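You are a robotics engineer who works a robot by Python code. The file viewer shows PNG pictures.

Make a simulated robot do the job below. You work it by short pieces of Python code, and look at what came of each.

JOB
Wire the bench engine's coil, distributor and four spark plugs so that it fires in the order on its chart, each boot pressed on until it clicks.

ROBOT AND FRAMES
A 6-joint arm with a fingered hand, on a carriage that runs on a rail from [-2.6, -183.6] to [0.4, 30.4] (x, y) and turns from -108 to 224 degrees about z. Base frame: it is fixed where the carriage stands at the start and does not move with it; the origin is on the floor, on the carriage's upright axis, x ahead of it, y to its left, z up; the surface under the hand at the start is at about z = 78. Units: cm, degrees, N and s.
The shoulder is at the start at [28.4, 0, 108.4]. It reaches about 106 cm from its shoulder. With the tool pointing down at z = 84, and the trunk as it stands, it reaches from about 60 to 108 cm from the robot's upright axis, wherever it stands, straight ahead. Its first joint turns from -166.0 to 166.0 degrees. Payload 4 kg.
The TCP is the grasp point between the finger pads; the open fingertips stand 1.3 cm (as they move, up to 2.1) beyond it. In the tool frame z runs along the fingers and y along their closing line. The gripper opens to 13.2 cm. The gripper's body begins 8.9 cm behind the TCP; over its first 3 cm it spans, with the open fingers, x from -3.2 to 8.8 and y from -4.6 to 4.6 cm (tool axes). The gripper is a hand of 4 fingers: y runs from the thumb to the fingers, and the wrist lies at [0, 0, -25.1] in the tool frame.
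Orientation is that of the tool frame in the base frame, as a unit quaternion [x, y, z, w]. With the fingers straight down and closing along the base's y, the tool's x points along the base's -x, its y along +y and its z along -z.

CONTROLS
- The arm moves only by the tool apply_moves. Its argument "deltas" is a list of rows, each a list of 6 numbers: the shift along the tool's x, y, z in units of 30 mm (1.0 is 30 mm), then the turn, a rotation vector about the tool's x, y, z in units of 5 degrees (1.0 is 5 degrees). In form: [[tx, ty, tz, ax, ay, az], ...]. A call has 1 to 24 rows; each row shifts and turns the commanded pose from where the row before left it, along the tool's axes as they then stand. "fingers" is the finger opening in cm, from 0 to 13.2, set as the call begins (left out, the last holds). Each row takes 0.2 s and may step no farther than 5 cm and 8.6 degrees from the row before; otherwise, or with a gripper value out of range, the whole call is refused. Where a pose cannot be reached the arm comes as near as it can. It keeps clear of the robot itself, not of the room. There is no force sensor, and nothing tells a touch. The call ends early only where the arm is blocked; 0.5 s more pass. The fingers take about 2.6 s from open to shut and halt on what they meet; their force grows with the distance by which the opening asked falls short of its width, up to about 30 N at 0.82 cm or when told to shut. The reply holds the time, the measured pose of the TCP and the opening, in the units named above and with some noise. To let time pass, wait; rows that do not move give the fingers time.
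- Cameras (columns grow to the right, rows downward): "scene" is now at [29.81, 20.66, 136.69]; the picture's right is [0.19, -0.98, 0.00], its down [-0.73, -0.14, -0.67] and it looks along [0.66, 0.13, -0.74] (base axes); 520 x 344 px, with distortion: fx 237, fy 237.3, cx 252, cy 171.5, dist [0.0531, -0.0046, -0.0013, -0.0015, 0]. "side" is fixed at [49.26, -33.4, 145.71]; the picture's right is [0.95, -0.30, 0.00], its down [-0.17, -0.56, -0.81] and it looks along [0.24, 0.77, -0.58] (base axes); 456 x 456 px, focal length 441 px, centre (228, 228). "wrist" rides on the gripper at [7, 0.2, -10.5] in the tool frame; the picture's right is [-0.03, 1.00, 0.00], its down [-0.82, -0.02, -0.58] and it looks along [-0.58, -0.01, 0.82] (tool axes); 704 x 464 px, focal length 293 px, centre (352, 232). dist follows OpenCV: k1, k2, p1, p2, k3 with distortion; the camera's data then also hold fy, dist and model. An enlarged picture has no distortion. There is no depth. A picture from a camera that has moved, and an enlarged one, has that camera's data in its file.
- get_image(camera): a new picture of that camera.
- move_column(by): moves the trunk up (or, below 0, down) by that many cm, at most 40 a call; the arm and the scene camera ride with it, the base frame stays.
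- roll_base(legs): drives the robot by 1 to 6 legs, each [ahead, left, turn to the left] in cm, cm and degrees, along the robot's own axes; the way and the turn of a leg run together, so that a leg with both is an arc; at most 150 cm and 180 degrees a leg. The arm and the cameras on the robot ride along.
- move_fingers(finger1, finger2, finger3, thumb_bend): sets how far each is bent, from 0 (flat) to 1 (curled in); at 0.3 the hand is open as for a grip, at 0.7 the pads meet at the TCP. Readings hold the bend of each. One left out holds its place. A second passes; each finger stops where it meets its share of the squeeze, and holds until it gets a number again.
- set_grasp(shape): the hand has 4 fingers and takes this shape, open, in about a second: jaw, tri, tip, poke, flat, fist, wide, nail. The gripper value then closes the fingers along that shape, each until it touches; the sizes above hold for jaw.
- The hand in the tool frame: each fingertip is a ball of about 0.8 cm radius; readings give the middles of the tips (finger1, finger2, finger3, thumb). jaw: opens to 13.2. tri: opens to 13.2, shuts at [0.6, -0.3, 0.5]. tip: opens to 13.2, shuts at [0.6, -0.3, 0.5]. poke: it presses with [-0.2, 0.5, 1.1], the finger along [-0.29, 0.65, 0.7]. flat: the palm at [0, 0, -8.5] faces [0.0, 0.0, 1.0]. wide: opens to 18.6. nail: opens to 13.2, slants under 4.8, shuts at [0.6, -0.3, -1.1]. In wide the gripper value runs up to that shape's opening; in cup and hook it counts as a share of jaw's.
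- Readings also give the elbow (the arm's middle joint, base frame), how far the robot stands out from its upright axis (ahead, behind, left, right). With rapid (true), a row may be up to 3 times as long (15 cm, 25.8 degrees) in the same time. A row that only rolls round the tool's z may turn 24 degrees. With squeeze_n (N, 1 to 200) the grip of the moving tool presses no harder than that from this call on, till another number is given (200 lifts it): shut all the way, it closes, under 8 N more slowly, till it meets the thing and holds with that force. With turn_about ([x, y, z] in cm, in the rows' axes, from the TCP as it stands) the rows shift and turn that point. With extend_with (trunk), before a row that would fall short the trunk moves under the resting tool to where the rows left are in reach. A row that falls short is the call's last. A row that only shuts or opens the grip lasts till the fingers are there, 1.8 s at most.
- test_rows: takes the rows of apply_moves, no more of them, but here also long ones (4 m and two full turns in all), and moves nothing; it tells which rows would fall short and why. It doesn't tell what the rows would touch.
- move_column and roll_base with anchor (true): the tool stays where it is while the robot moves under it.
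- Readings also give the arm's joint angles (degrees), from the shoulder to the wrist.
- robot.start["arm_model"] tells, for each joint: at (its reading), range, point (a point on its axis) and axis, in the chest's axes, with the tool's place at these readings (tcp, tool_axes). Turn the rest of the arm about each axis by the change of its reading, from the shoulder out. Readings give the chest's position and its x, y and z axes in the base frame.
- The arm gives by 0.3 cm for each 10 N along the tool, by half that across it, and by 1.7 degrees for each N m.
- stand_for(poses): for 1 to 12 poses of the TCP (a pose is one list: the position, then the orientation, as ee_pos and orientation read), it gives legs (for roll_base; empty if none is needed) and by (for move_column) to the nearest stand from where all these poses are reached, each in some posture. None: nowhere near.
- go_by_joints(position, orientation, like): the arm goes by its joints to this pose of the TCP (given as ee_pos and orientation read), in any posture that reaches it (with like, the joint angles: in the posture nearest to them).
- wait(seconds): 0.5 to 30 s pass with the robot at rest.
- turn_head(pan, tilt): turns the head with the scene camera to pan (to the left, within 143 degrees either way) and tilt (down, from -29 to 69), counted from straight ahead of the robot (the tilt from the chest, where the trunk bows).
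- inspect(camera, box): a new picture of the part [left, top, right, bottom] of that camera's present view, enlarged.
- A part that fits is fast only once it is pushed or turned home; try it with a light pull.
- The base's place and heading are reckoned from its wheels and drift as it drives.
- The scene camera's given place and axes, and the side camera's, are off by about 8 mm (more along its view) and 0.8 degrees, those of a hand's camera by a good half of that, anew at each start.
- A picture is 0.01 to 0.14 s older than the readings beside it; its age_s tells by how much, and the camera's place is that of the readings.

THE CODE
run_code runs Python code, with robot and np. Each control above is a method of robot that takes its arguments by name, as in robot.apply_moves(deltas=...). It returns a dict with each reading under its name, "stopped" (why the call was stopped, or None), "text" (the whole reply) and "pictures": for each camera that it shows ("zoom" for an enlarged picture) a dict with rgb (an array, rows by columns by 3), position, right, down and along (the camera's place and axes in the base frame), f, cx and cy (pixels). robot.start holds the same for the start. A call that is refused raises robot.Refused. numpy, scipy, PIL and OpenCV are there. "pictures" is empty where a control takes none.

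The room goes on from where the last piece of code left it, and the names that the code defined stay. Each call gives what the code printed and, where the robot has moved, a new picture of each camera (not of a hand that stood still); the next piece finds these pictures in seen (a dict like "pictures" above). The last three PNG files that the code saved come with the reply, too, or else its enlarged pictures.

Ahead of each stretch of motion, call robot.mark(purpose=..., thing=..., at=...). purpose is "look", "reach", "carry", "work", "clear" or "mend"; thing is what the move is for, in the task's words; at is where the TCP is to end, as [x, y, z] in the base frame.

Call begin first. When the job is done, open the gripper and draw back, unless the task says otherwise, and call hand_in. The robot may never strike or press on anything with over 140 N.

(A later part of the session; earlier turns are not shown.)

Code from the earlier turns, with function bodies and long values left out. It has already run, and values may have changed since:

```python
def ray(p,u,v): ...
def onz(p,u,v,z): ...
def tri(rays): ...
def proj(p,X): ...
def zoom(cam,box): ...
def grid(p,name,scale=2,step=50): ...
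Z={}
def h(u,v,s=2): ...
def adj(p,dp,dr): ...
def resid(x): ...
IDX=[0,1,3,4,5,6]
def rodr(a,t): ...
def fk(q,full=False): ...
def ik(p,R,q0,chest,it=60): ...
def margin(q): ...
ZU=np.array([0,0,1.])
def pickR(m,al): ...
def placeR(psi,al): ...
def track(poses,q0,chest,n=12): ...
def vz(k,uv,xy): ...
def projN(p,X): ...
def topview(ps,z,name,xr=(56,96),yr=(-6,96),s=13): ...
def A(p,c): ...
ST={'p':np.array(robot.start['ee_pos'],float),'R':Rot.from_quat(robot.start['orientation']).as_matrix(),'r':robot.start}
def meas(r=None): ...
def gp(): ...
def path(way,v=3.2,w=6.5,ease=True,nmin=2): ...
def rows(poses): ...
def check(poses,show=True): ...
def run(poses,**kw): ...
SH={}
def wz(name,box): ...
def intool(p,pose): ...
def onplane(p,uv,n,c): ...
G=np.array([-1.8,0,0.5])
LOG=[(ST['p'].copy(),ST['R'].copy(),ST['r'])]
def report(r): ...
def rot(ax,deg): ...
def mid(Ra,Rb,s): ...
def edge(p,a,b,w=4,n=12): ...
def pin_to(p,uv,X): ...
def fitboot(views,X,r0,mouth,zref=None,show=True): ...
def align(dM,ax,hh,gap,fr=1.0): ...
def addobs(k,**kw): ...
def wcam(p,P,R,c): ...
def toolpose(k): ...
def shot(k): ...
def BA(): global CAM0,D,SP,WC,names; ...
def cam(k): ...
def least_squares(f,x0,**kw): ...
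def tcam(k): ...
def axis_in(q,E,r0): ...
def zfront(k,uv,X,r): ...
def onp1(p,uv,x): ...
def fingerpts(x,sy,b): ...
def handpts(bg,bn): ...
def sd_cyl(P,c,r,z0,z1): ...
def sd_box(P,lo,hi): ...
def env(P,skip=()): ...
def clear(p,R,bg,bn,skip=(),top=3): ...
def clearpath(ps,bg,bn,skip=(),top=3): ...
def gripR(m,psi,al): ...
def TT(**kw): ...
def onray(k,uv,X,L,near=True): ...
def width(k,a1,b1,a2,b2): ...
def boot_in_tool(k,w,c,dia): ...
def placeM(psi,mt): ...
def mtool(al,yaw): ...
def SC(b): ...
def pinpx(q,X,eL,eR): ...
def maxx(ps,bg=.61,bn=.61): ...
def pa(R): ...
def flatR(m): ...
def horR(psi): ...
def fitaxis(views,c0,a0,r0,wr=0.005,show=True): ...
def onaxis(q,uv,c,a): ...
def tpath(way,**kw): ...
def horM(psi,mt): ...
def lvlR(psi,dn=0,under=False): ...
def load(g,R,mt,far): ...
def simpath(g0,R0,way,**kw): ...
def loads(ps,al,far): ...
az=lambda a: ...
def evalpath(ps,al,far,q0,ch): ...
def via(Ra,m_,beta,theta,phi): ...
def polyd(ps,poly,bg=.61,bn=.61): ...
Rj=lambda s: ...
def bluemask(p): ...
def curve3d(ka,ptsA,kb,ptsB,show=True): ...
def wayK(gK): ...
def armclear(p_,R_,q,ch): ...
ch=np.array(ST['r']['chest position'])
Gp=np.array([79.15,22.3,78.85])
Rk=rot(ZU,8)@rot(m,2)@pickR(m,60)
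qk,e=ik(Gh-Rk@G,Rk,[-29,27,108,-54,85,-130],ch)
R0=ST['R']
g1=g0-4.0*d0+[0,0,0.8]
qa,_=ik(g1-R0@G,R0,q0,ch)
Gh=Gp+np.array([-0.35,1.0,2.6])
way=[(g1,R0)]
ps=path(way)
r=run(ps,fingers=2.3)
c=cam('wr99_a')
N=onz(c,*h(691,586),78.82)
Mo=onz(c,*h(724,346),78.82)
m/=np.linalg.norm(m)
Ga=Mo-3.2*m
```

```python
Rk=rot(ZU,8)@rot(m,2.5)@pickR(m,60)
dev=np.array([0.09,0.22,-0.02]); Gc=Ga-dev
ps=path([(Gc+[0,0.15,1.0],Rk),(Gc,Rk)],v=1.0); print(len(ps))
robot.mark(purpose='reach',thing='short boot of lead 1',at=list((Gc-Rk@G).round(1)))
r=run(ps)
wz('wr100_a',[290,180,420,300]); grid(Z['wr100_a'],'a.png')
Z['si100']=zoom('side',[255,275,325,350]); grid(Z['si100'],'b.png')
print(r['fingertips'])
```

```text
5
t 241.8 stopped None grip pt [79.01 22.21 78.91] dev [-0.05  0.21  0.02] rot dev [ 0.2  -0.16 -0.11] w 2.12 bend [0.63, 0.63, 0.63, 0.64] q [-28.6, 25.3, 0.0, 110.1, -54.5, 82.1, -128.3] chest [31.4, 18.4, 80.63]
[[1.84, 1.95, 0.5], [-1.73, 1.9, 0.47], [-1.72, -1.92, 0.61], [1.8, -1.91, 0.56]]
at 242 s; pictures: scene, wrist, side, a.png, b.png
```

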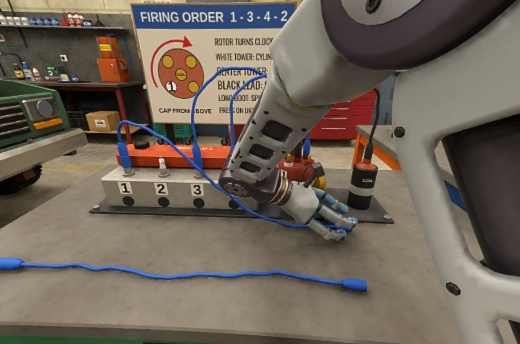

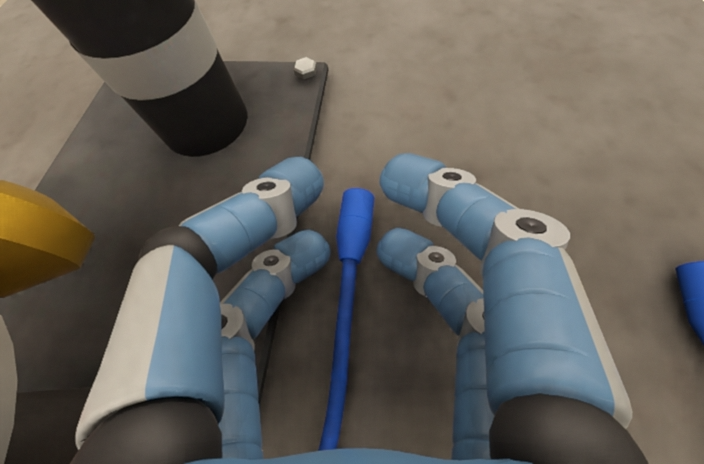

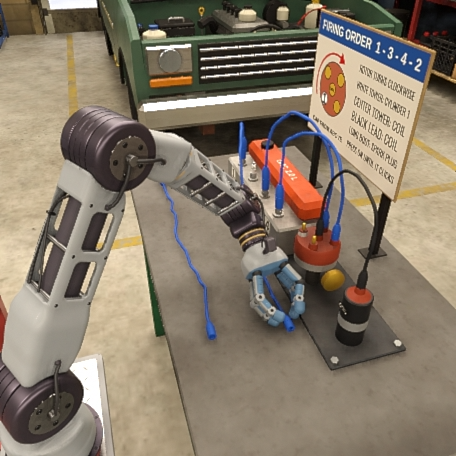

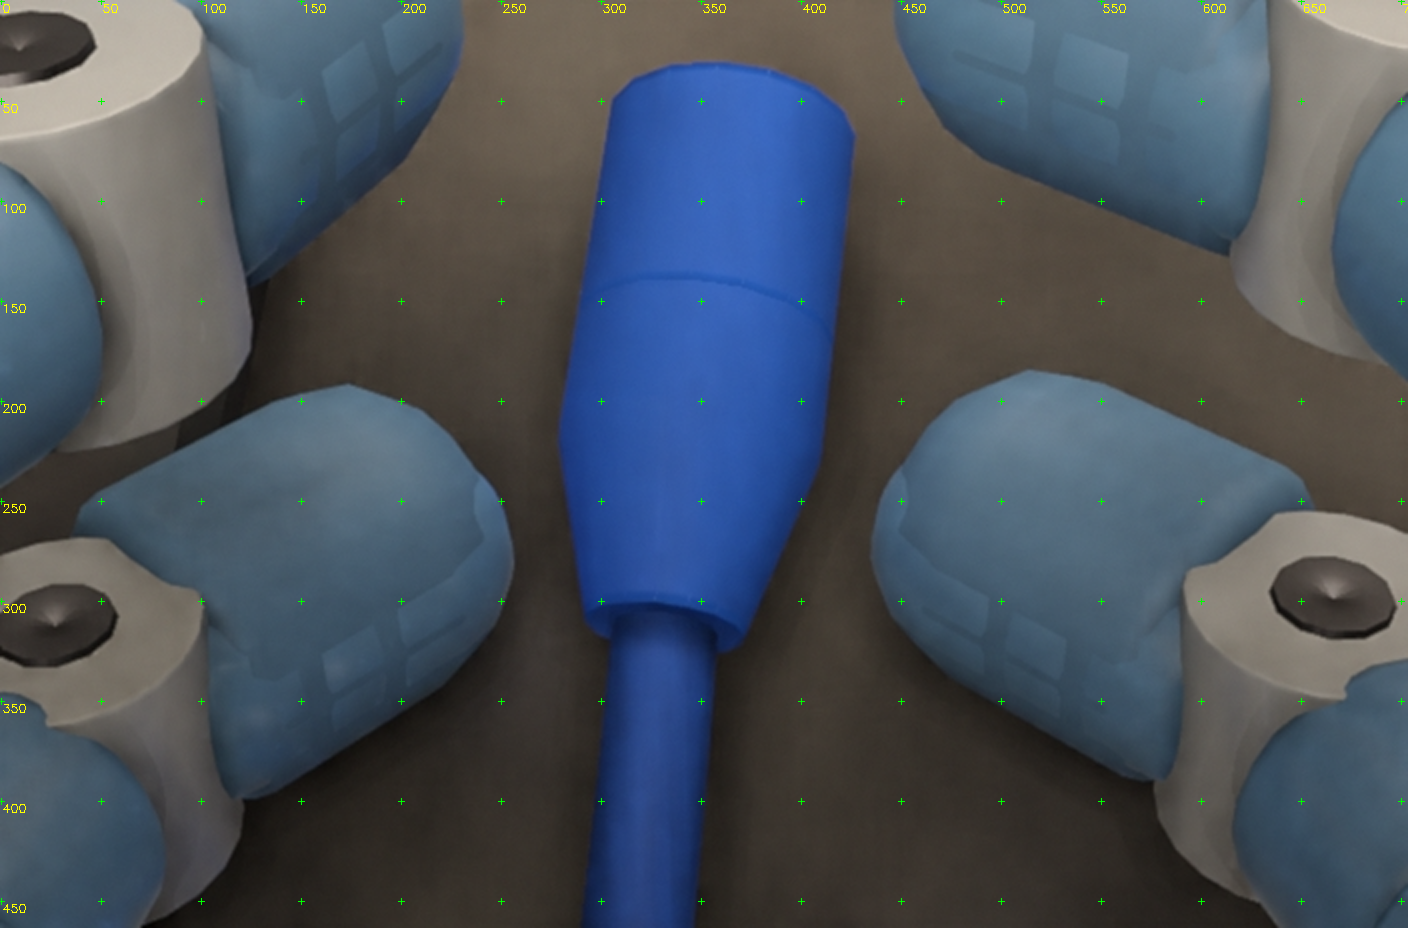

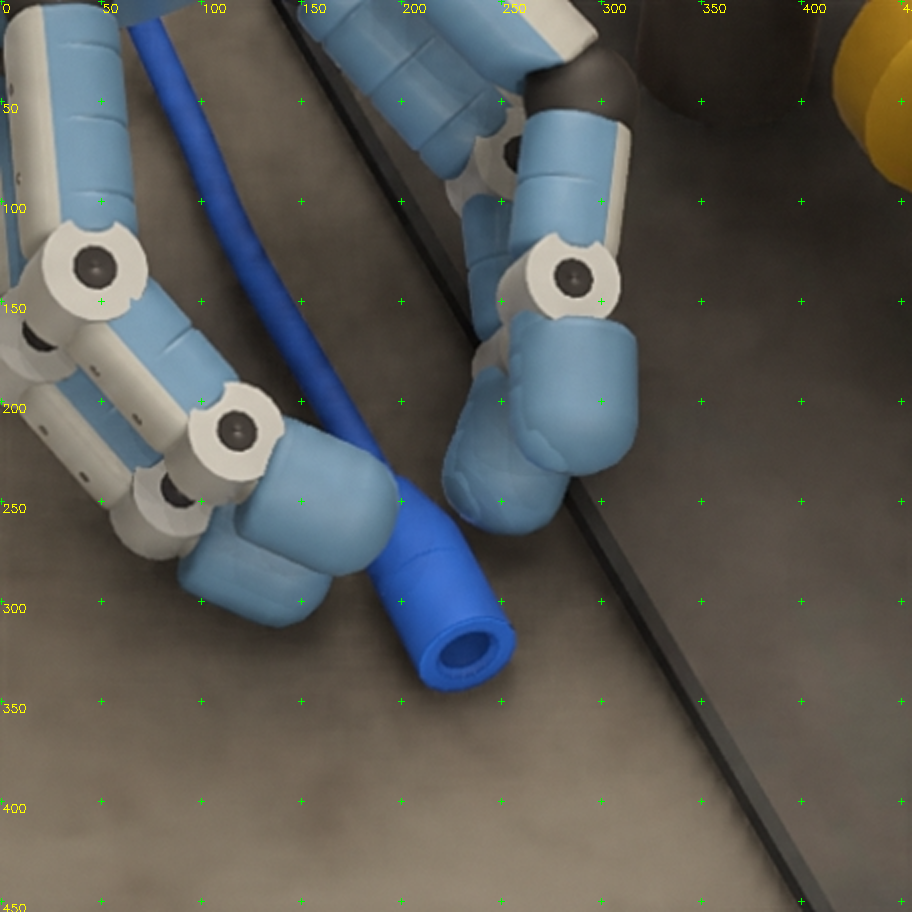

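```python
c=cam('wr100_a')
N2=onz(c,*h(665,628),78.82); M2=onz(c,*h(733,122),78.82); print(N2,M2,np.linalg.norm(N2-M2))
p,R=meas(); g=p+R@G; print('h',(M2-g)@m,'side off',np.cross(m,g-N2)[2],g)
for t in (1,2): print((p+R@np.array(ST['r']['fingertips'][t])).round(2))
print([k for k in Z if k.startswith('wr')][-22:])
```

```text
[79.19 22.7  78.82] [79.09 19.07 78.82] 3.625805939030941
h 3.1318675509684977 side off -0.169583884921288 [79.01 22.21 78.91]
[77.12 21.99 78.9 ]
[80.93 22.29 79.02]
['wr78_a', 'wr79_a', 'wr80_a', 'wr81_a', 'wr82_a', 'wr83_a', 'wr84_a', 'wr85_a', 'wr86_a', 'wr87_a', 'wr88_a', 'wr89_a', 'wr91_a', 'wr92_a', 'wr93_a', 'wr94_a', 'wr94_b', 'wr95_a', 'wr96_a', 'wr97_a', 'wr99_a', 'wr100_a']
at 242 s; pictures: none, as the robot has not moved
```

```python
ps=path([(gp()+[0.09,0.04,-0.13],Rk)],nmin=1,ease=False)
r=run(ps)
r=robot.move_fingers(finger2=0.85,finger3=0.85); report(r); print(r['fingertips'])
robot.mark(purpose='carry',thing='short boot of lead 1',at=list((ST['p']+[0,0,0.9]).round(1)))
ps=path([(gp()+[0,0,0.9],Rk)],v=0.45,ease=False); r=run(ps); print(r['fingertips'])
wz('wr101_a',[290,180,420,300]); grid(Z['wr101_a'],'a.png')
Z['si101']=zoom('side',[255,275,325,350]); grid(Z['si101'],'b.png')
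```

```text
t 242.3 stopped None grip pt [79.16 22.2  78.99] dev [0.01 0.16 0.23] rot dev [ 0.12 -0.09 -0.15] w 2.18 bend [0.63, 0.63, 0.63, 0.64] q [-28.6, 25.4, 0.0, 110.0, -54.5, 82.1, -128.5] chest [31.4, 18.4, 80.63]
t 243.2 stopped None grip pt [79.15 22.2  78.97] dev [-0.    0.17  0.21] rot dev [ 0.05 -0.03 -0.19] w 2.35 bend [0.63, 0.64, 0.73, 0.64] q [-28.6, 25.4, 0.0, 110.0, -54.5, 82.1, -128.5] chest [31.39, 18.41, 80.63]
[[1.84, 1.95, 0.5], [-1.81, 1.79, 0.47], [-1.8, -0.51, -0.01], [1.79, -1.99, 0.58]]
t 244.4 stopped None grip pt [79.19 22.19 79.68] dev [0.04 0.15 0.02] rot dev [ 0.24 -0.2  -0.18] w 2.35 bend [0.63, 0.63, 0.73, 0.64] q [-28.5, 24.8, 0.0, 109.6, -54.4, 82.5, -129.1] chest [31.41, 18.41, 80.62]
[[1.84, 1.95, 0.5], [-1.79, 1.86, 0.46], [-1.82, -0.47, -0.12], [1.79, -1.99, 0.58]]
at 244 s; pictures: scene, wrist, side, a.png, b.png
```

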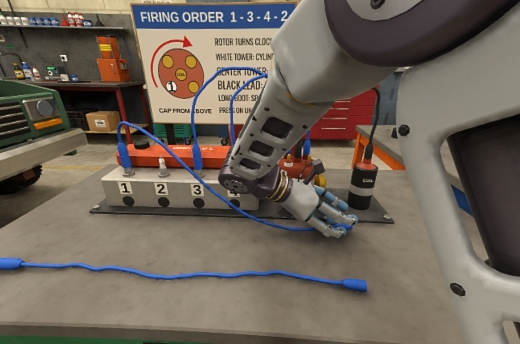

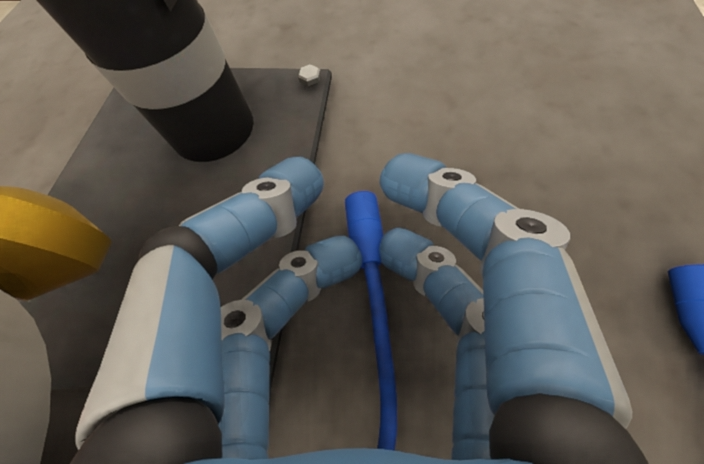

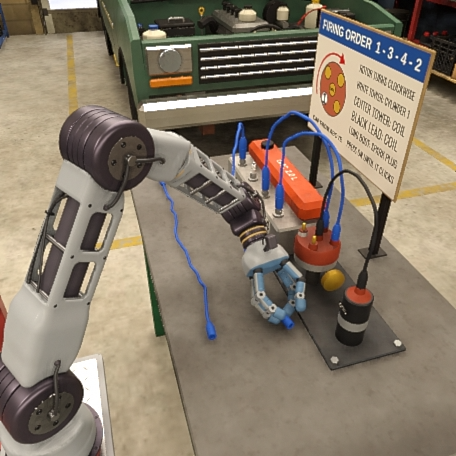

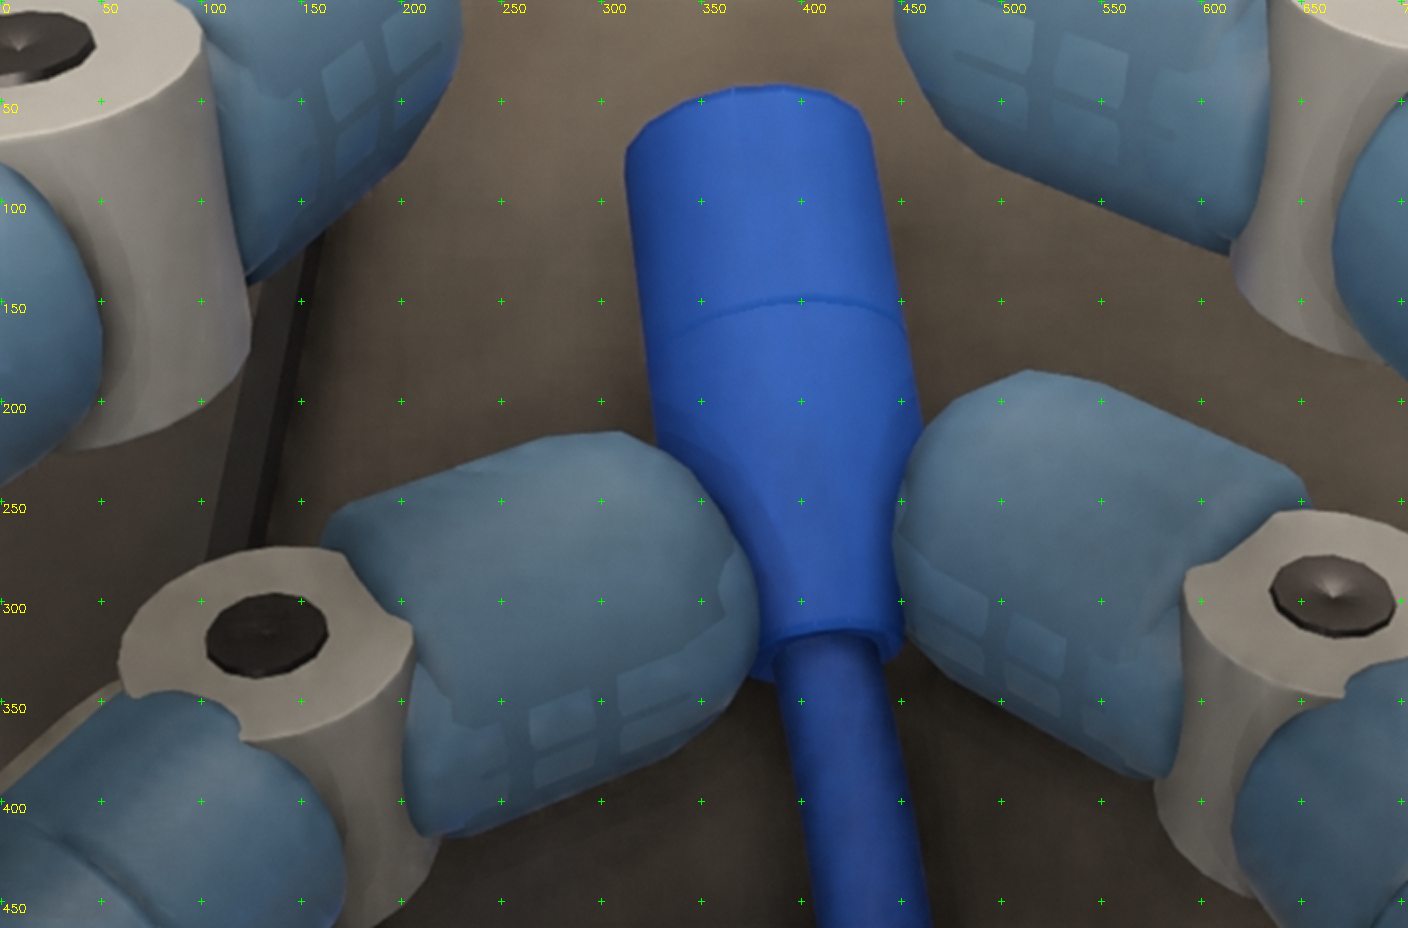

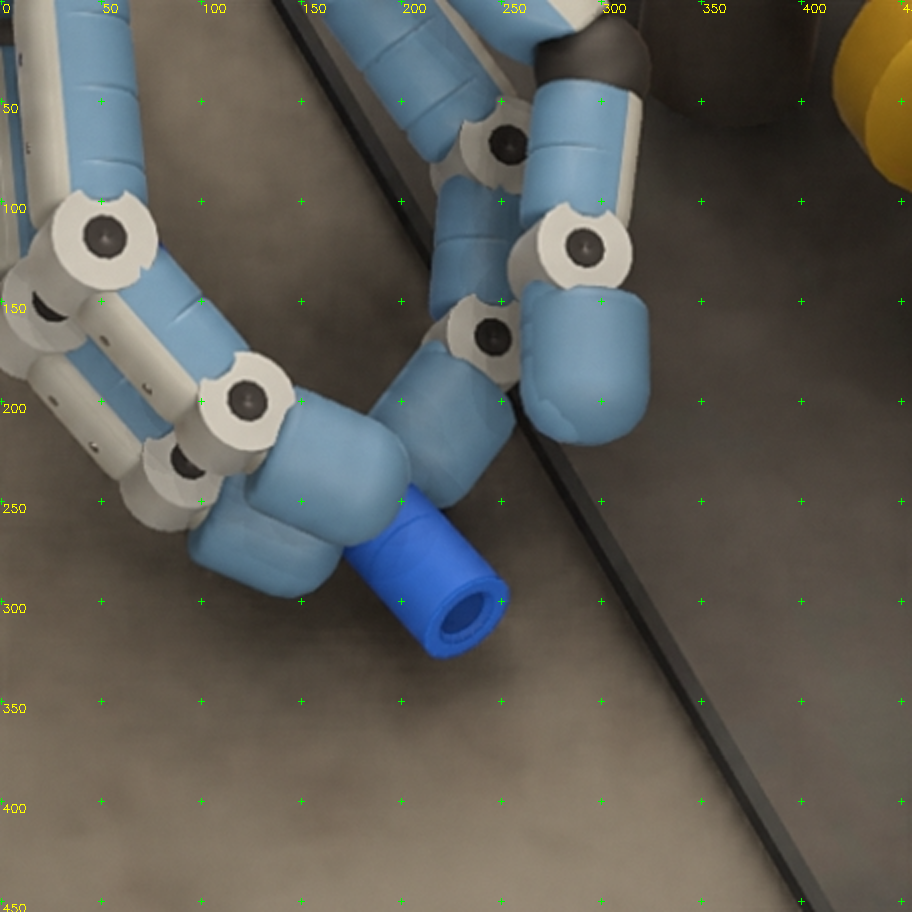

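```python
Mx=TT(wr101_a=(747,152),si101=(464,615))
p,R=meas()
# bias of the side view seen on the previous pair
Mb=TT(wr100_a=(733,122),si100=(466,653)); 
c=cam('wr101_a'); o,d=ray(c,*h(747,152))
Mx2=onz(c,*h(747,152),Mx[2]-(Mb[2]-78.85))
o,d=ray(c,*h(828,655)); ts=np.linspace(10,20,1000); dd=np.linalg.norm(o+ts[:,None]*d-Mx2,axis=1); i=np.where(np.diff(np.sign(dd-3.63)))[0]; print(ts[i],dd.min())
for t in ts[i]: print('neck',(o+t*d).round(2),'tool',(R.T@(o+t*d-p)).round(2))
print('mouth',Mx2.round(2),(R.T@(Mx2-p)).round(2))
for t in (1,2): print((p+R@np.array(ST['r']['fingertips'][t])).round(2))
```

```text
[79.1  19.35 79.67] [0.01, 0.01]
[79.08 19.16 78.97] [0.01, 0.01]
[13.72 16.23] 3.4077995802414387
neck [78.33 22.82 79.71] tool [-2.11  0.78 -0.15]
neck [78.4  22.05 77.33] tool [-3.78  0.92  1.71]
mouth [79.12 19.28 79.55] [-0.45  0.4   3.05]
[77.34 22.01 79.63]
[79.59 22.78 80.  ]
at 244 s; pictures: none, as the robot has not moved
```

```python
r=robot.apply_moves(deltas=[[0]*6],fingers=0.3); report(r); print(r['fingertips'])
wz('wr102_a',[290,180,420,300]); grid(Z['wr102_a'],'a.png')
Z['si102']=zoom('side',[255,275,325,350]); grid(Z['si102'],'b.png')
```

```text
t 245.9 stopped None grip pt [79.16 22.23 79.65] dev [ 0.01  0.19 -0.01] rot dev [ 0.24 -0.2  -0.18] w 0.41 bend [0.7, 0.68, 0.68, 0.69] q [-28.6, 24.8, 0.0, 109.5, -54.4, 82.6, -129.2] chest [31.4, 18.42, 80.63]
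[[1.75, 0.86, 0.54], [-1.76, 1.14, 0.61], [-1.89, -1.06, 0.66], [1.83, -0.86, 0.46]]
at 246 s; pictures: scene, wrist, side, a.png, b.png
```

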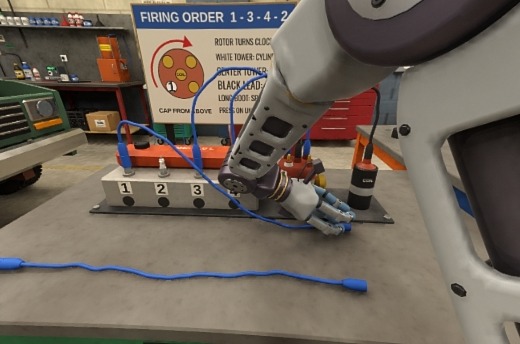

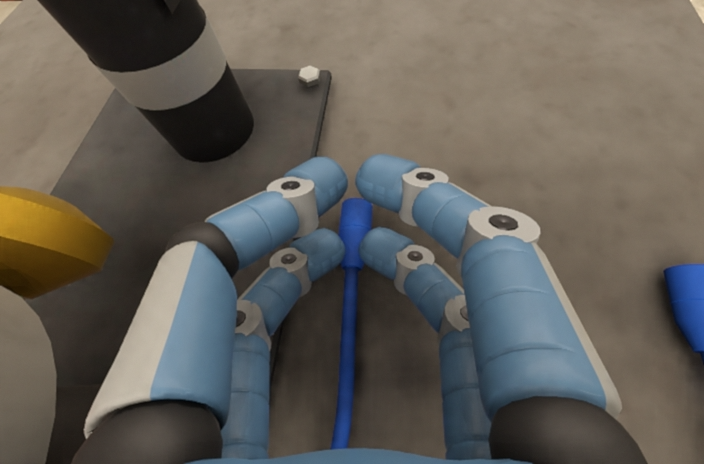

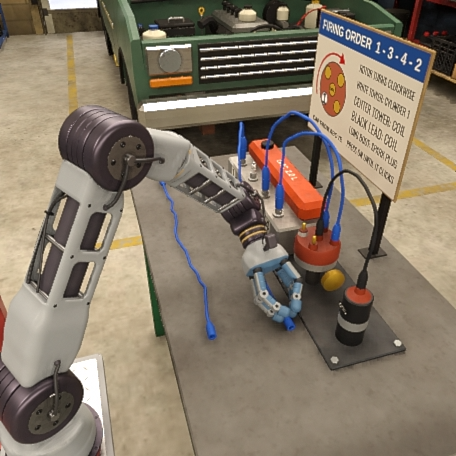

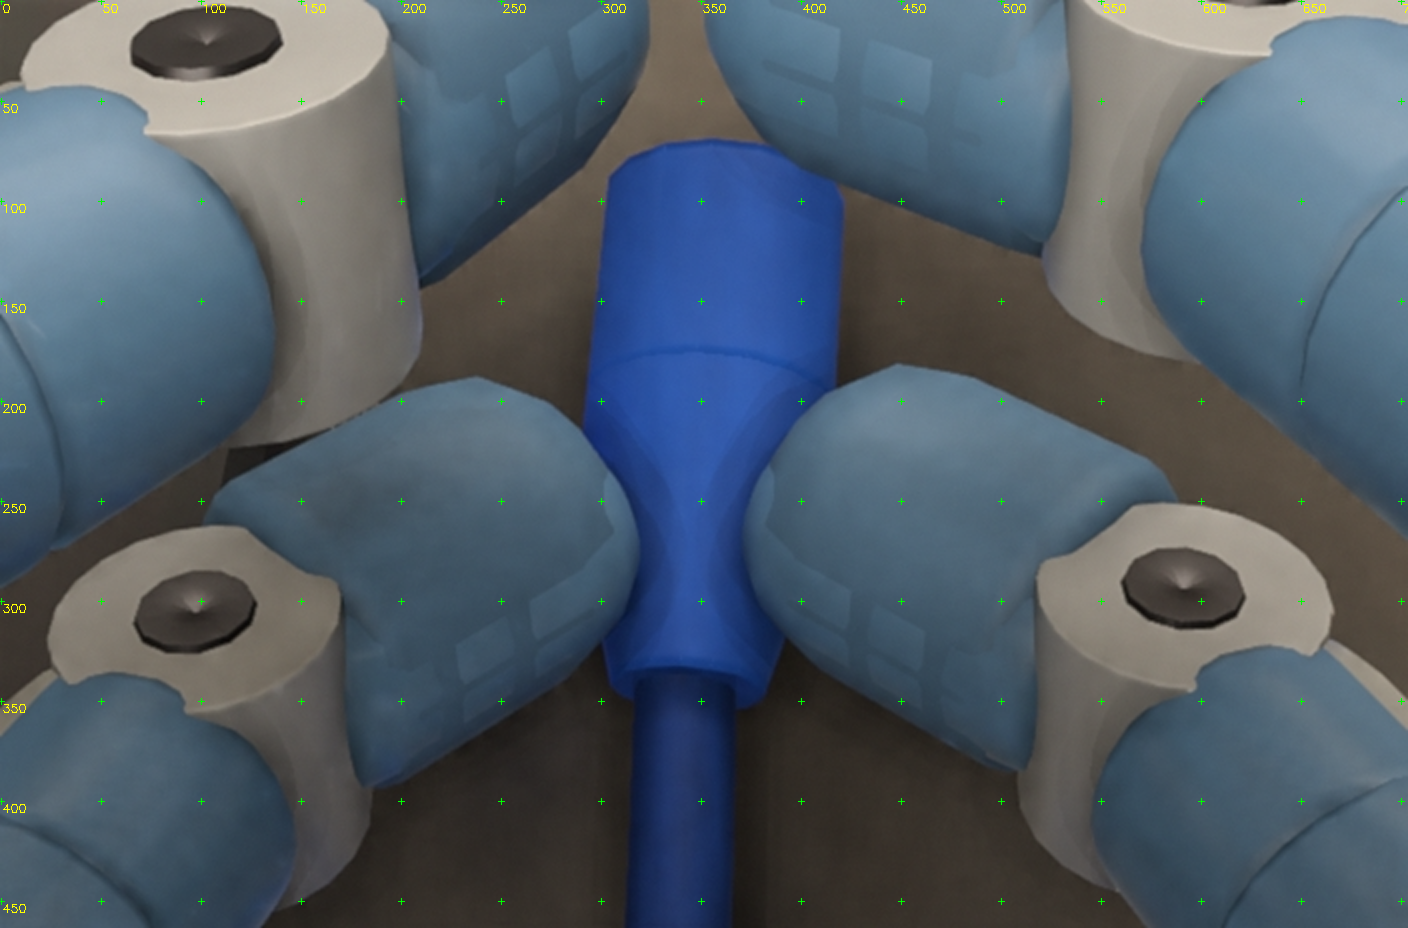

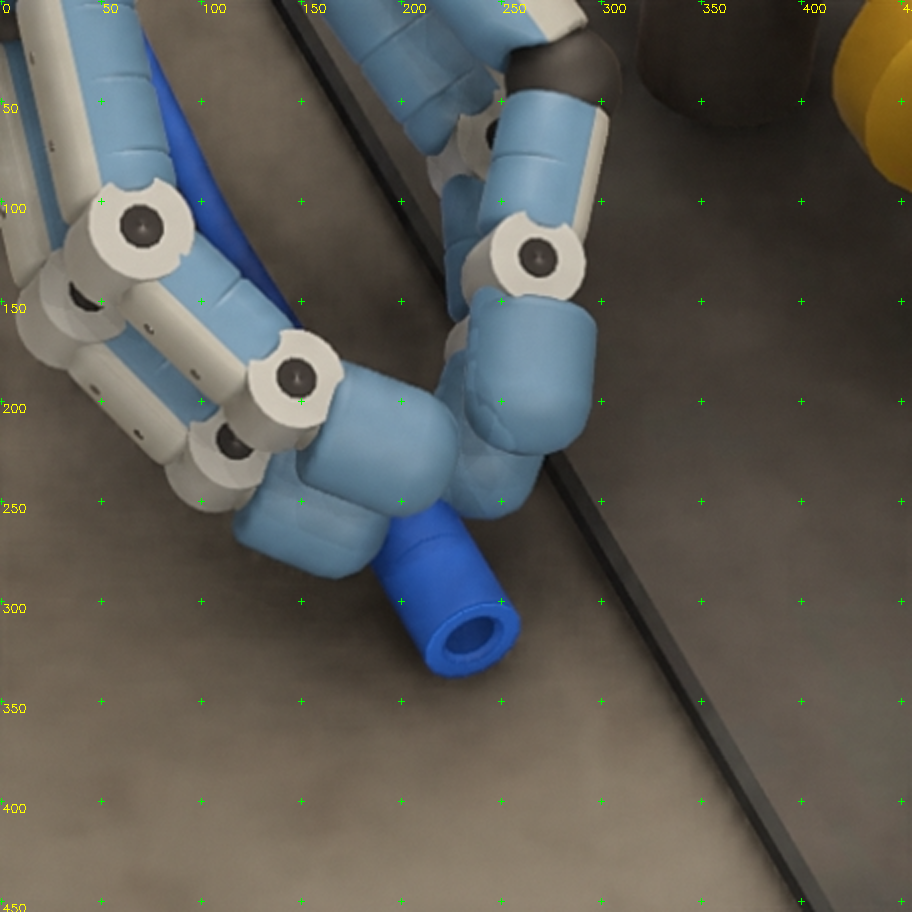

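```python
TT(wr102_a=(727,195),si102=(470,637))
c=cam('wr102_a')
N=onz(c,*h(687,688),78.85); Mo=onz(c,*h(727,196),78.85); print(N,Mo,np.linalg.norm(N-Mo))
print('width',np.linalg.norm(onz(c,*h(600,260),78.85)-onz(c,*h(841,275),78.85)))
m=(Mo-N); m[2]=0; m/=np.linalg.norm(m); print(m,np.degrees(np.arctan2(m[1],m[0])))
print(onz(cam('si102'),*h(470,637),78.82))
# heights at which earlier flat picks closed
for p_,R_,r_ in LOG:
    pm,Rm=meas(r_); g_=pm+Rm@G
    if g_[2]<79.3: print(r_['t'],g_.round(2),(pm-p_).round(2),pa(Rm),r_['bend'],r_['fingertips'][1:3])
```

```text
[79.25 19.39 79.05] [0.01, 0.01]
[79.21 22.89 78.85] [79.26 19.29 78.85] 3.604350001662981
width 1.6831167061070476
[ 0.01 -1.    0.  ] -89.15506574431852
[79.37 19.57 78.82]
6.7 [78.7  57.88 79.28] [0.04 0.13 0.08] (87, 45, 3) [0.62, 0.68, 0.65, 0.62] [[-1.83, 1.28, 0.38], [-1.77, -1.6, 0.49]]
57.8 [66.97 41.56 79.26] [0.01 0.17 0.37] (-97, 40, -1) [0.63, 0.71, 0.68, 0.64] [[-1.73, 0.81, 0.03], [-1.94, -1.25, 0.29]]
63.4 [69.17 30.77 78.84] [-0.16  0.09 -0.13] (-88, 40, 0) [0.63, 0.63, 0.63, 0.64] [[-1.85, 1.97, 0.52], [-1.78, -1.93, 0.51]]
64.5 [69.21 30.76 78.85] [-0.12  0.08 -0.12] (-88, 40, 0) [0.63, 0.68, 0.68, 0.64] [[-1.79, 1.35, 0.49], [-1.82, -1.14, 0.33]]
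65.7 [69.22 30.77 78.86] [-0.11  0.09 -0.11] (-88, 40, 0) [0.37, 0.67, 0.68, 0.35] [[-1.79, 1.35, 0.49], [-1.82, -1.14, 0.33]]
77.7 [73.07 66.99 79.08] [0.1  0.34 0.17] (100, 48, 0) [0.62, 0.62, 0.62, 0.62] [[-1.78, 2.1, 0.53], [-1.78, -2.16, 0.5]]
78.6 [73.   66.83 79.  ] [0.03 0.18 0.09] (100, 48, 0) [0.62, 0.66, 0.66, 0.62] [[-1.72, 1.64, 0.38], [-1.81, -1.5, 0.46]]
126.0 [76.12 76.96 79.1 ] [-0.06  0.18  0.24] (89, 48, 0) [0.61, 0.61, 0.61, 0.61] [[-1.8, 2.31, 0.41], [-1.78, -2.24, 0.47]]
127.1 [76.16 76.97 79.08] [-0.03  0.19  0.22] (89, 48, 0) [0.61, 0.66, 0.65, 0.61] [[-1.8, 1.48, 0.6], [-1.77, -1.56, 0.46]]
150.9 [74.71 74.74 79.11] [0.22 0.27 0.1 ] (70, 90, 0) [0.61, 0.66, 0.68, 0.61] [[-1.75, 1.45, 0.5], [-1.79, -1.19, 0.49]]
151.9 [74.72 74.74 79.12] [0.23 0.27 0.11] (88, 90, 0) [0.61, 0.61, 0.61, 0.61] [[-1.85, 2.42, 0.5], [-1.83, -2.34, 0.5]]
178.5 [70.98 43.08 79.05] [0.08 0.28 0.38] (101, 40, 0) [0.62, 0.62, 0.62, 0.62] [[-1.81, 2.03, 0.44], [-1.77, -2.1, 0.49]]
179.7 [71.01 43.   78.8 ] [0.11 0.2  0.13] (101, 40, 0) [0.62, 0.65, 0.68, 0.62] [[-1.79, 1.6, 0.44], [-1.8, -1.23, 0.46]]
186.9 [71.29 43.1  78.96] [0.15 0.19 0.19] (101, 44, 0) [0.62, 0.62, 0.62, 0.62] [[-1.79, 2.14, 0.52], [-1.65, -2.11, 0.52]]
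188.2 [71.15 43.18 78.81] [0.01 0.27 0.04] (101, 44, 0) [0.62, 0.65, 0.68, 0.62] [[-1.88, 1.72, 0.36], [-1.81, -1.21, 0.41]]
191.4 [69.84 43.15 79.18] [0.21 0.24 0.23] (95, 44, 0) [0.62, 0.62, 0.71, 0.62] [[-1.78, 2.15, 0.72], [-1.78, -0.67, 0.34]]
192.5 [69.95 43.04 79.14] [0.31 0.13 0.18] (95, 44, 0) [0.62, 0.54, 0.61, 0.62] [[-1.74, 3.34, 0.84], [-1.81, -2.37, 0.5]]
194.2 [70.69 42.03 78.83] [0.11 0.37 0.13] (98, 27, 0) [0.62, 0.63, 0.62, 0.62] [[-1.8, 1.98, 0.56], [-1.79, -2.1, 0.53]]
194.9 [70.64 41.57 78.96] [-0.02  0.36  0.26] (98, 28, 0) [0.62, 0.62, 0.62, 0.62] [[-1.81, 1.97, 0.57], [-1.76, -1.97, 0.49]]
196.2 [70.76 41.5  78.76] [0.1  0.29 0.06] (98, 28, 0) [0.62, 0.68, 0.68, 0.62] [[-1.87, 1.17, 0.38], [-1.83, -1.25, 0.27]]
241.8 [79.01 22.21 78.91] [-0.05  0.21  0.02] (-82, 30, -3) [0.63, 0.63, 0.63, 0.64] [[-1.73, 1.9, 0.47], [-1.72, -1.92, 0.61]]
242.3 [79.16 22.2  78.99] [0.01 0.16 0.23] (-82, 30, -3) [0.63, 0.63, 0.63, 0.64] [[-1.78, 2.05, 0.5], [-1.72, -1.92, 0.61]]
243.2 [79.15 22.2  78.97] [-0.    0.17  0.21] (-82, 30, -3) [0.63, 0.64, 0.73, 0.64] [[-1.81, 1.79, 0.47], [-1.8, -0.51, -0.01]]
at 246 s; pictures: none, as the robot has not moved
```

```python
Ga=Mo-3.15*m; Ga[2]=78.88; Ga[0]-=0.03
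for al,yaw,roll in [(61,6,0.5),(60,6,0.5),(60,7,0.8),(60,8,0.8)]:
    R_=rot(ZU,yaw)@rot(m,roll)@pickR(m,al); p_=Ga-R_@G; q,e=ik(p_,R_,np.array(ST['r']['joint angles'])[IDX],ch)
    print(al,yaw,roll,pa(R_),clear(p_,R_,.648,.648,top=2),armclear(p_,R_,q,ch))
# the pose that touched
pm,Rm=meas(LOG[-4][2]); print(LOG[-4][2]['t'],clear(pm,Rm,.635,.635,top=2))
pm,Rm=meas(LOG[-5][2]); print(LOG[-5][2]['t'],clear(pm,Rm,.635,.635,top=2))
```

```text
61 6 0.5 (-83, 29, -1) [(-0.07, 'grip', 'plate'), (0.02, 'grip', 'table')] [(2.5, 'P4'), (2.5, 'block')]
60 6 0.5 (-83, 30, -1) [(-0.04, 'grip', 'plate'), (0.02, 'grip', 'table')] [(2.6, 'P4'), (2.7, 'block')]
60 7 0.8 (-82, 30, -1) [(-0.02, 'grip', 'plate'), (0.01, 'grip', 'table')] [(3.0, 'P4'), (3.1, 'block')]
60 8 0.8 (-81, 30, -1) [(-0.01, 'grip', 'plate'), (0.01, 'grip', 'table')] [(3.4, 'P4'), (3.4, 'block')]
242.3 [(0.05, 'grip', 'table'), (0.15, 'grip', 'plate')]
241.8 [(-0.03, 'grip', 'table'), (0.14, 'grip', 'plate')]
at 246 s; pictures: none, as the robot has not moved
```

```python
Rk=rot(ZU,6)@pickR(m,61); dev=np.array([0.03,0.19,0.0])
Ga=Mo-3.15*m
w=[(np.array([Ga[0]+0.03,Ga[1],79.6])-dev,mid(ST['R'],Rk,.3)),(np.array([Ga[0]-0.03,Ga[1],79.15])-dev,mid(ST['R'],Rk,.7)),(np.array([Ga[0]-0.5,Ga[1],78.98])-dev,Rk),(np.array([Ga[0]-0.95,Ga[1],78.85])-dev,Rk),(np.array([Ga[0]-0.85,Ga[1],78.74])-dev,Rk)]
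ps=[(a-b@G,b) for a,b in w]
for p_,R_ in ps: print(clear(p_+dev,R_,.64,.64,top=2))
robot.mark(purpose='mend',thing='short boot of lead 1',at=list(ps[-1][0].round(1)))
r=robot.apply_moves(deltas=[[0]*6],fingers=2.0); report(r); print(r['fingertips'])
r=run(ps); print(r['fingertips'])
wz('wr103_a',[290,180,420,300]); grid(Z['wr103_a'],'a.png')
Z['si103']=zoom('side',[255,275,325,350]); grid(Z['si103'],'b.png')
```

```text
[(0.61, 'grip', 'plate'), (0.69, 'grip', 'table')]
[(0.21, 'grip', 'plate'), (0.27, 'grip', 'table')]
[(0.12, 'grip', 'table'), (0.14, 'grip', 'plate')]
[(-0.01, 'grip', 'table'), (0.33, 'grip', 'plate')]
[(-0.12, 'grip', 'table'), (0.18, 'grip', 'plate')]
t 247.1 stopped None grip pt [79.13 22.23 79.53] dev [-0.02  0.19 -0.14] rot dev [ 0.31 -0.12 -0.22] w 2.12 bend [0.64, 0.64, 0.64, 0.64] q [-28.5, 24.8, 0.0, 109.6, -54.4, 82.5, -129.1] chest [31.41, 18.41, 80.62]
[[1.79, 1.81, 0.47], [-1.77, 1.77, 0.48], [-1.78, -1.78, 0.5], [1.77, -1.85, 0.43]]
t 248.8 stopped None grip pt [78.22 22.41 78.89] dev [-0.12  0.16  0.15] rot dev [ 0.1  -0.05 -0.23] w 2.05 bend [0.64, 0.64, 0.64, 0.64] q [-29.3, 25.7, 0.0, 110.3, -54.0, 83.6, -130.0] chest [31.4, 18.41, 80.63]
[[1.79, 1.81, 0.47], [-1.77, 1.77, 0.48], [-1.78, -1.78, 0.5], [1.77, -1.85, 0.43]]
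at 249 s; pictures: scene, wrist, side, a.png, b.png
```

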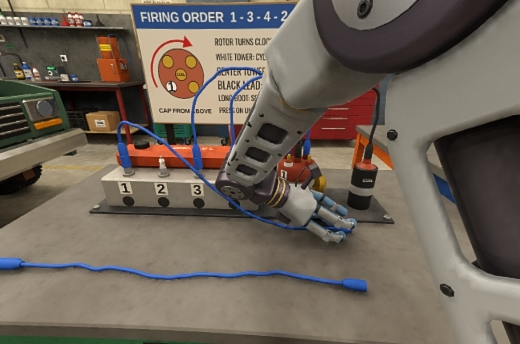

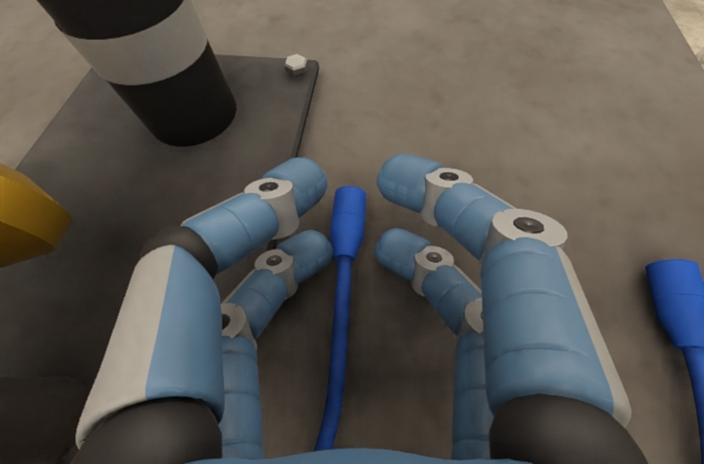

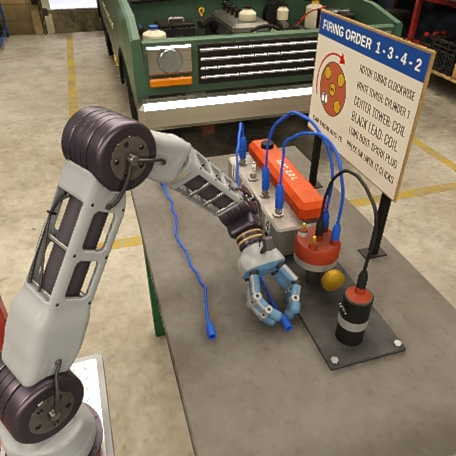

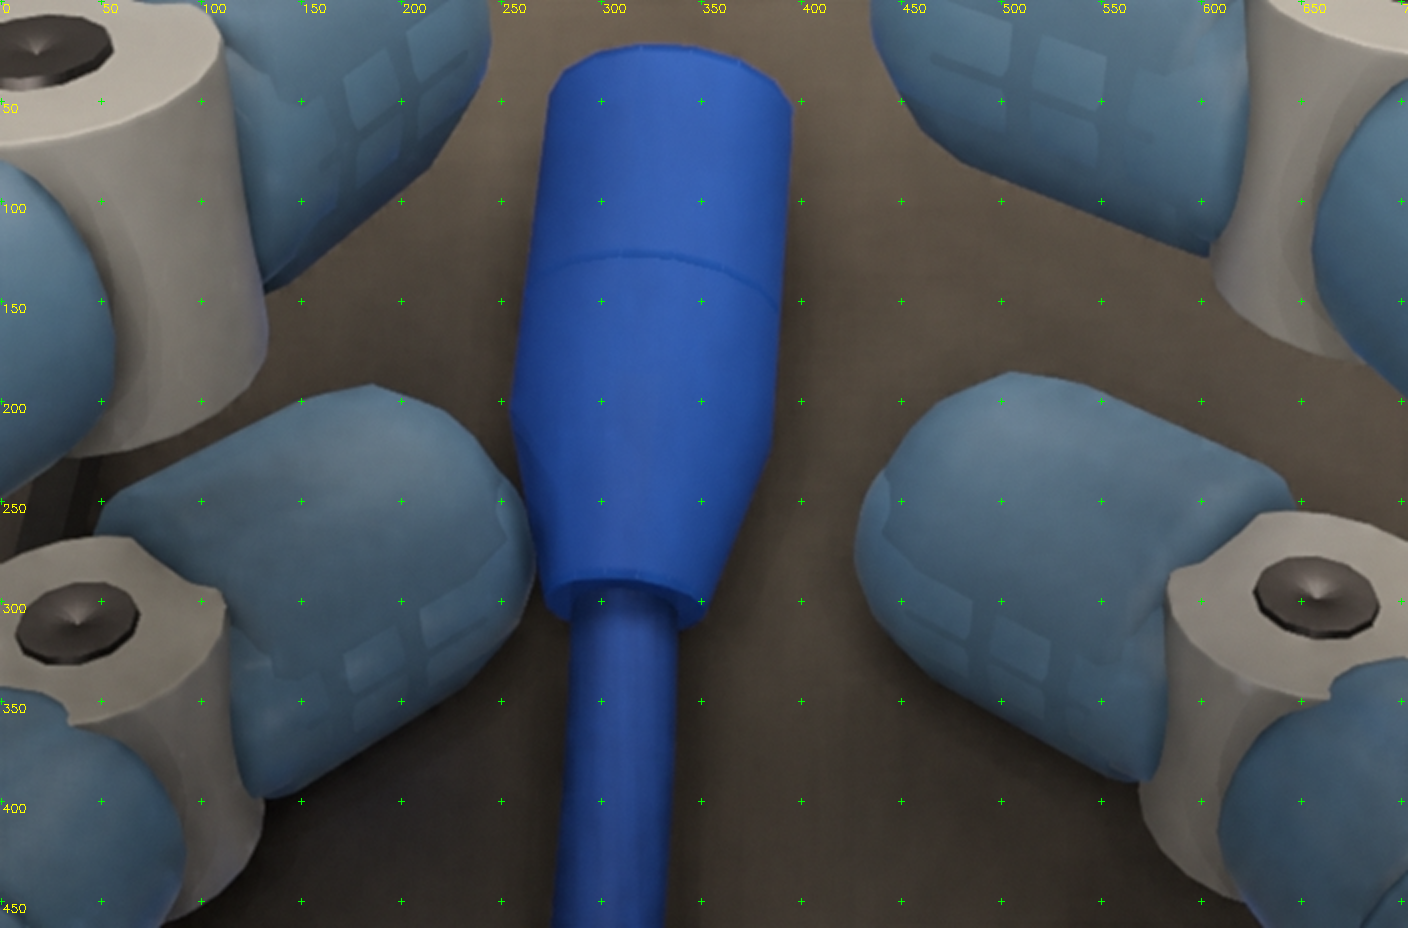

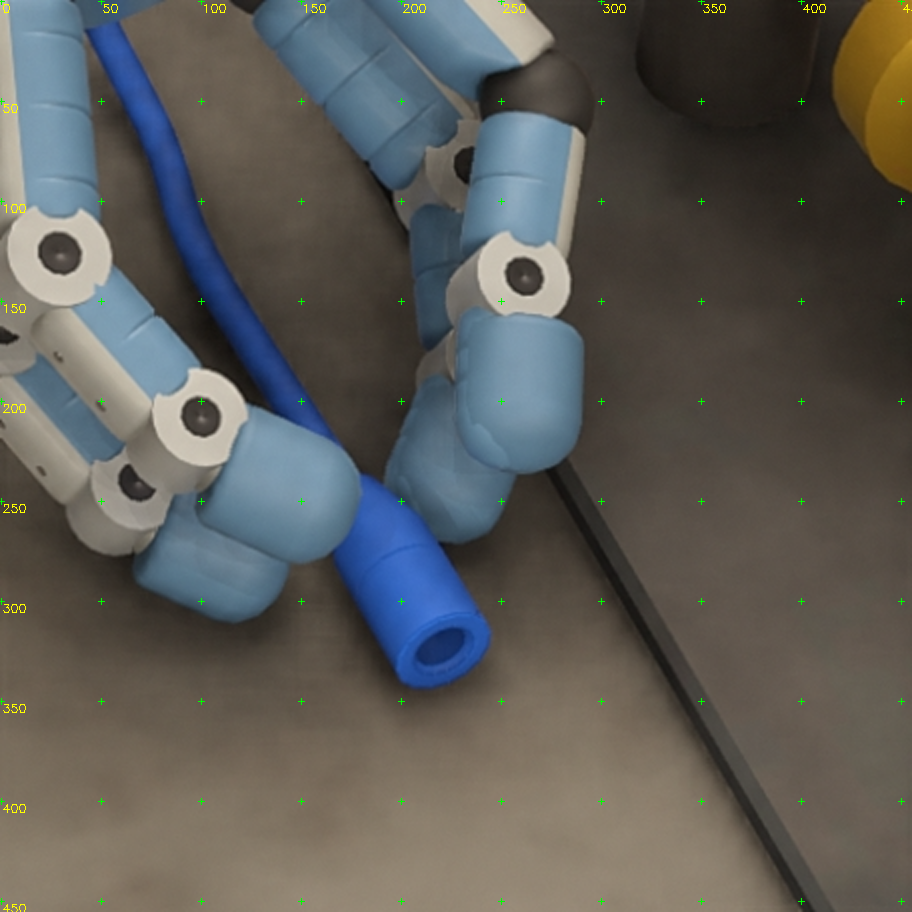

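```python
for k in SH:
    p_,R_=SH[k]; g_=p_+R_@G
    if g_[2]<80.2 and k>='wr8' : print(k,g_.round(2),pa(R_))
```

```text
wr80_a [70.76 41.5  78.76] (98, 28, 0)
wr81_a [70.79 41.34 79.61] (98, 28, 0)
wr82_a [70.79 41.34 79.61] (98, 28, 0)
at 249 s; pictures: none, as the robot has not moved
```

```python
grid(Z['wr80_a'],'a.png',scale=1); grid(Z['wr82_a'],'b.png',scale=1); 
for k in ['wr78_a','wr79_a']: print(k,(SH[k][0]+SH[k][1]@G).round(2))
grid(Z['wr79_a'],'c.png',scale=1)
for k in ['wr79_a','wr80_a','wr82_a','wr103_a']: print(k,Z[k]['f'],Z[k]['cx'],Z[k]['cy'])
```

```text
wr78_a [69.95 43.04 79.14]
wr79_a [70.69 42.03 78.83]
wr79_a 1132.7 340.4 162.4
wr80_a 1132.7 340.4 201.1
wr82_a 1132.7 340.4 201.1
wr103_a 1132.7 340.4 201.1
at 249 s; pictures: a.png, b.png, c.png
```

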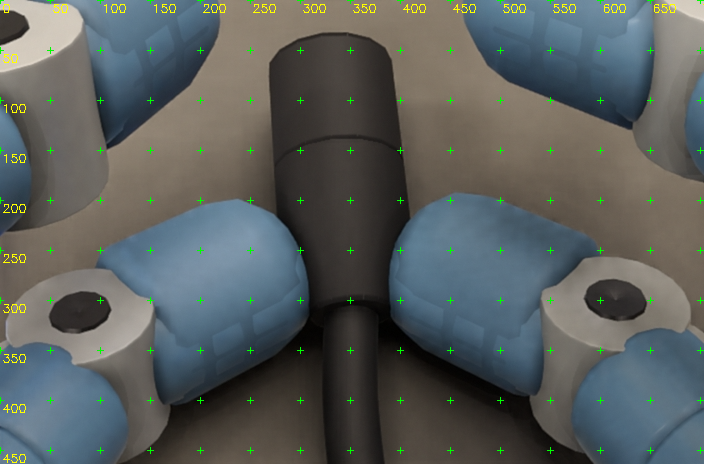

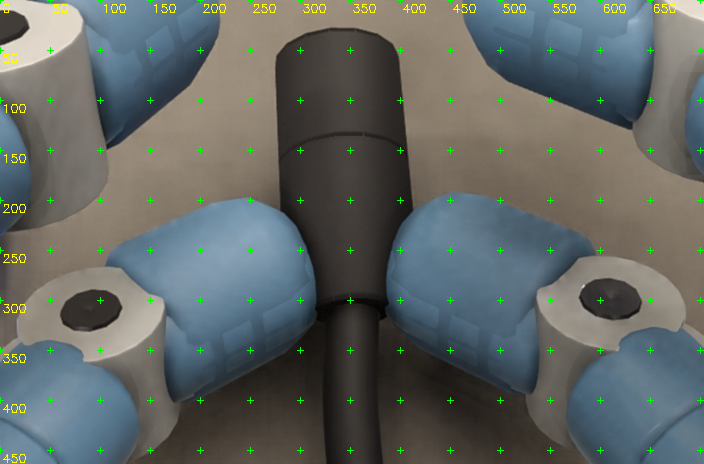

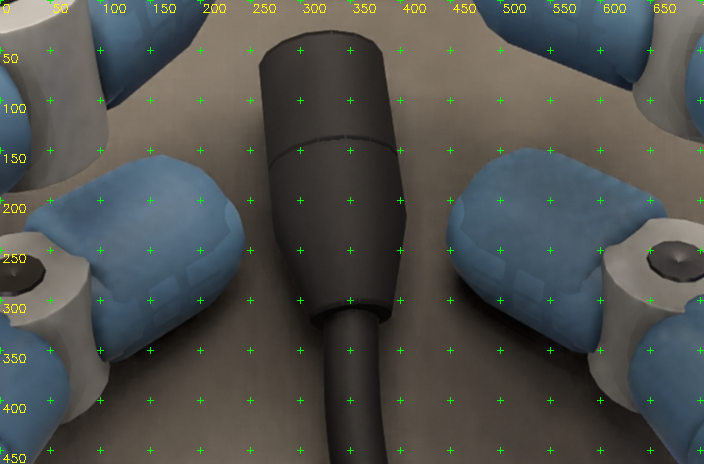

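```python
ps=path([(gp()+[0.18,-0.2,-0.03],Rk)],nmin=1,ease=False)
r=run(ps)
r=robot.move_fingers(finger2=0.85,finger3=0.85); report(r); print(r['fingertips'])
wz('wr104_a',[290,180,420,300]); grid(Z['wr104_a'],'a.png',scale=1)
```

```text
t 249.5 stopped None grip pt [78.51 22.27 78.88] dev [-0.01  0.22  0.16] rot dev [ 0.24 -0.04 -0.23] w 2.06 bend [0.64, 0.64, 0.64, 0.63] q [-29.1, 25.8, 0.0, 110.0, -54.1, 83.5, -130.3] chest [31.4, 18.41, 80.63]
t 250.4 stopped None grip pt [78.56 22.19 78.81] dev [0.04 0.15 0.1 ] rot dev [ 0.06 -0.01 -0.16] w 2.06 bend [0.64, 0.68, 0.69, 0.63] q [-29.0, 25.8, 0.0, 110.2, -54.2, 83.4, -130.2] chest [31.41, 18.41, 80.62]
[[1.79, 1.81, 0.47], [-1.82, 1.33, 0.4], [-1.78, -1.1, 0.3], [1.77, -1.85, 0.43]]
at 250 s; pictures: scene, wrist, side, a.png
```

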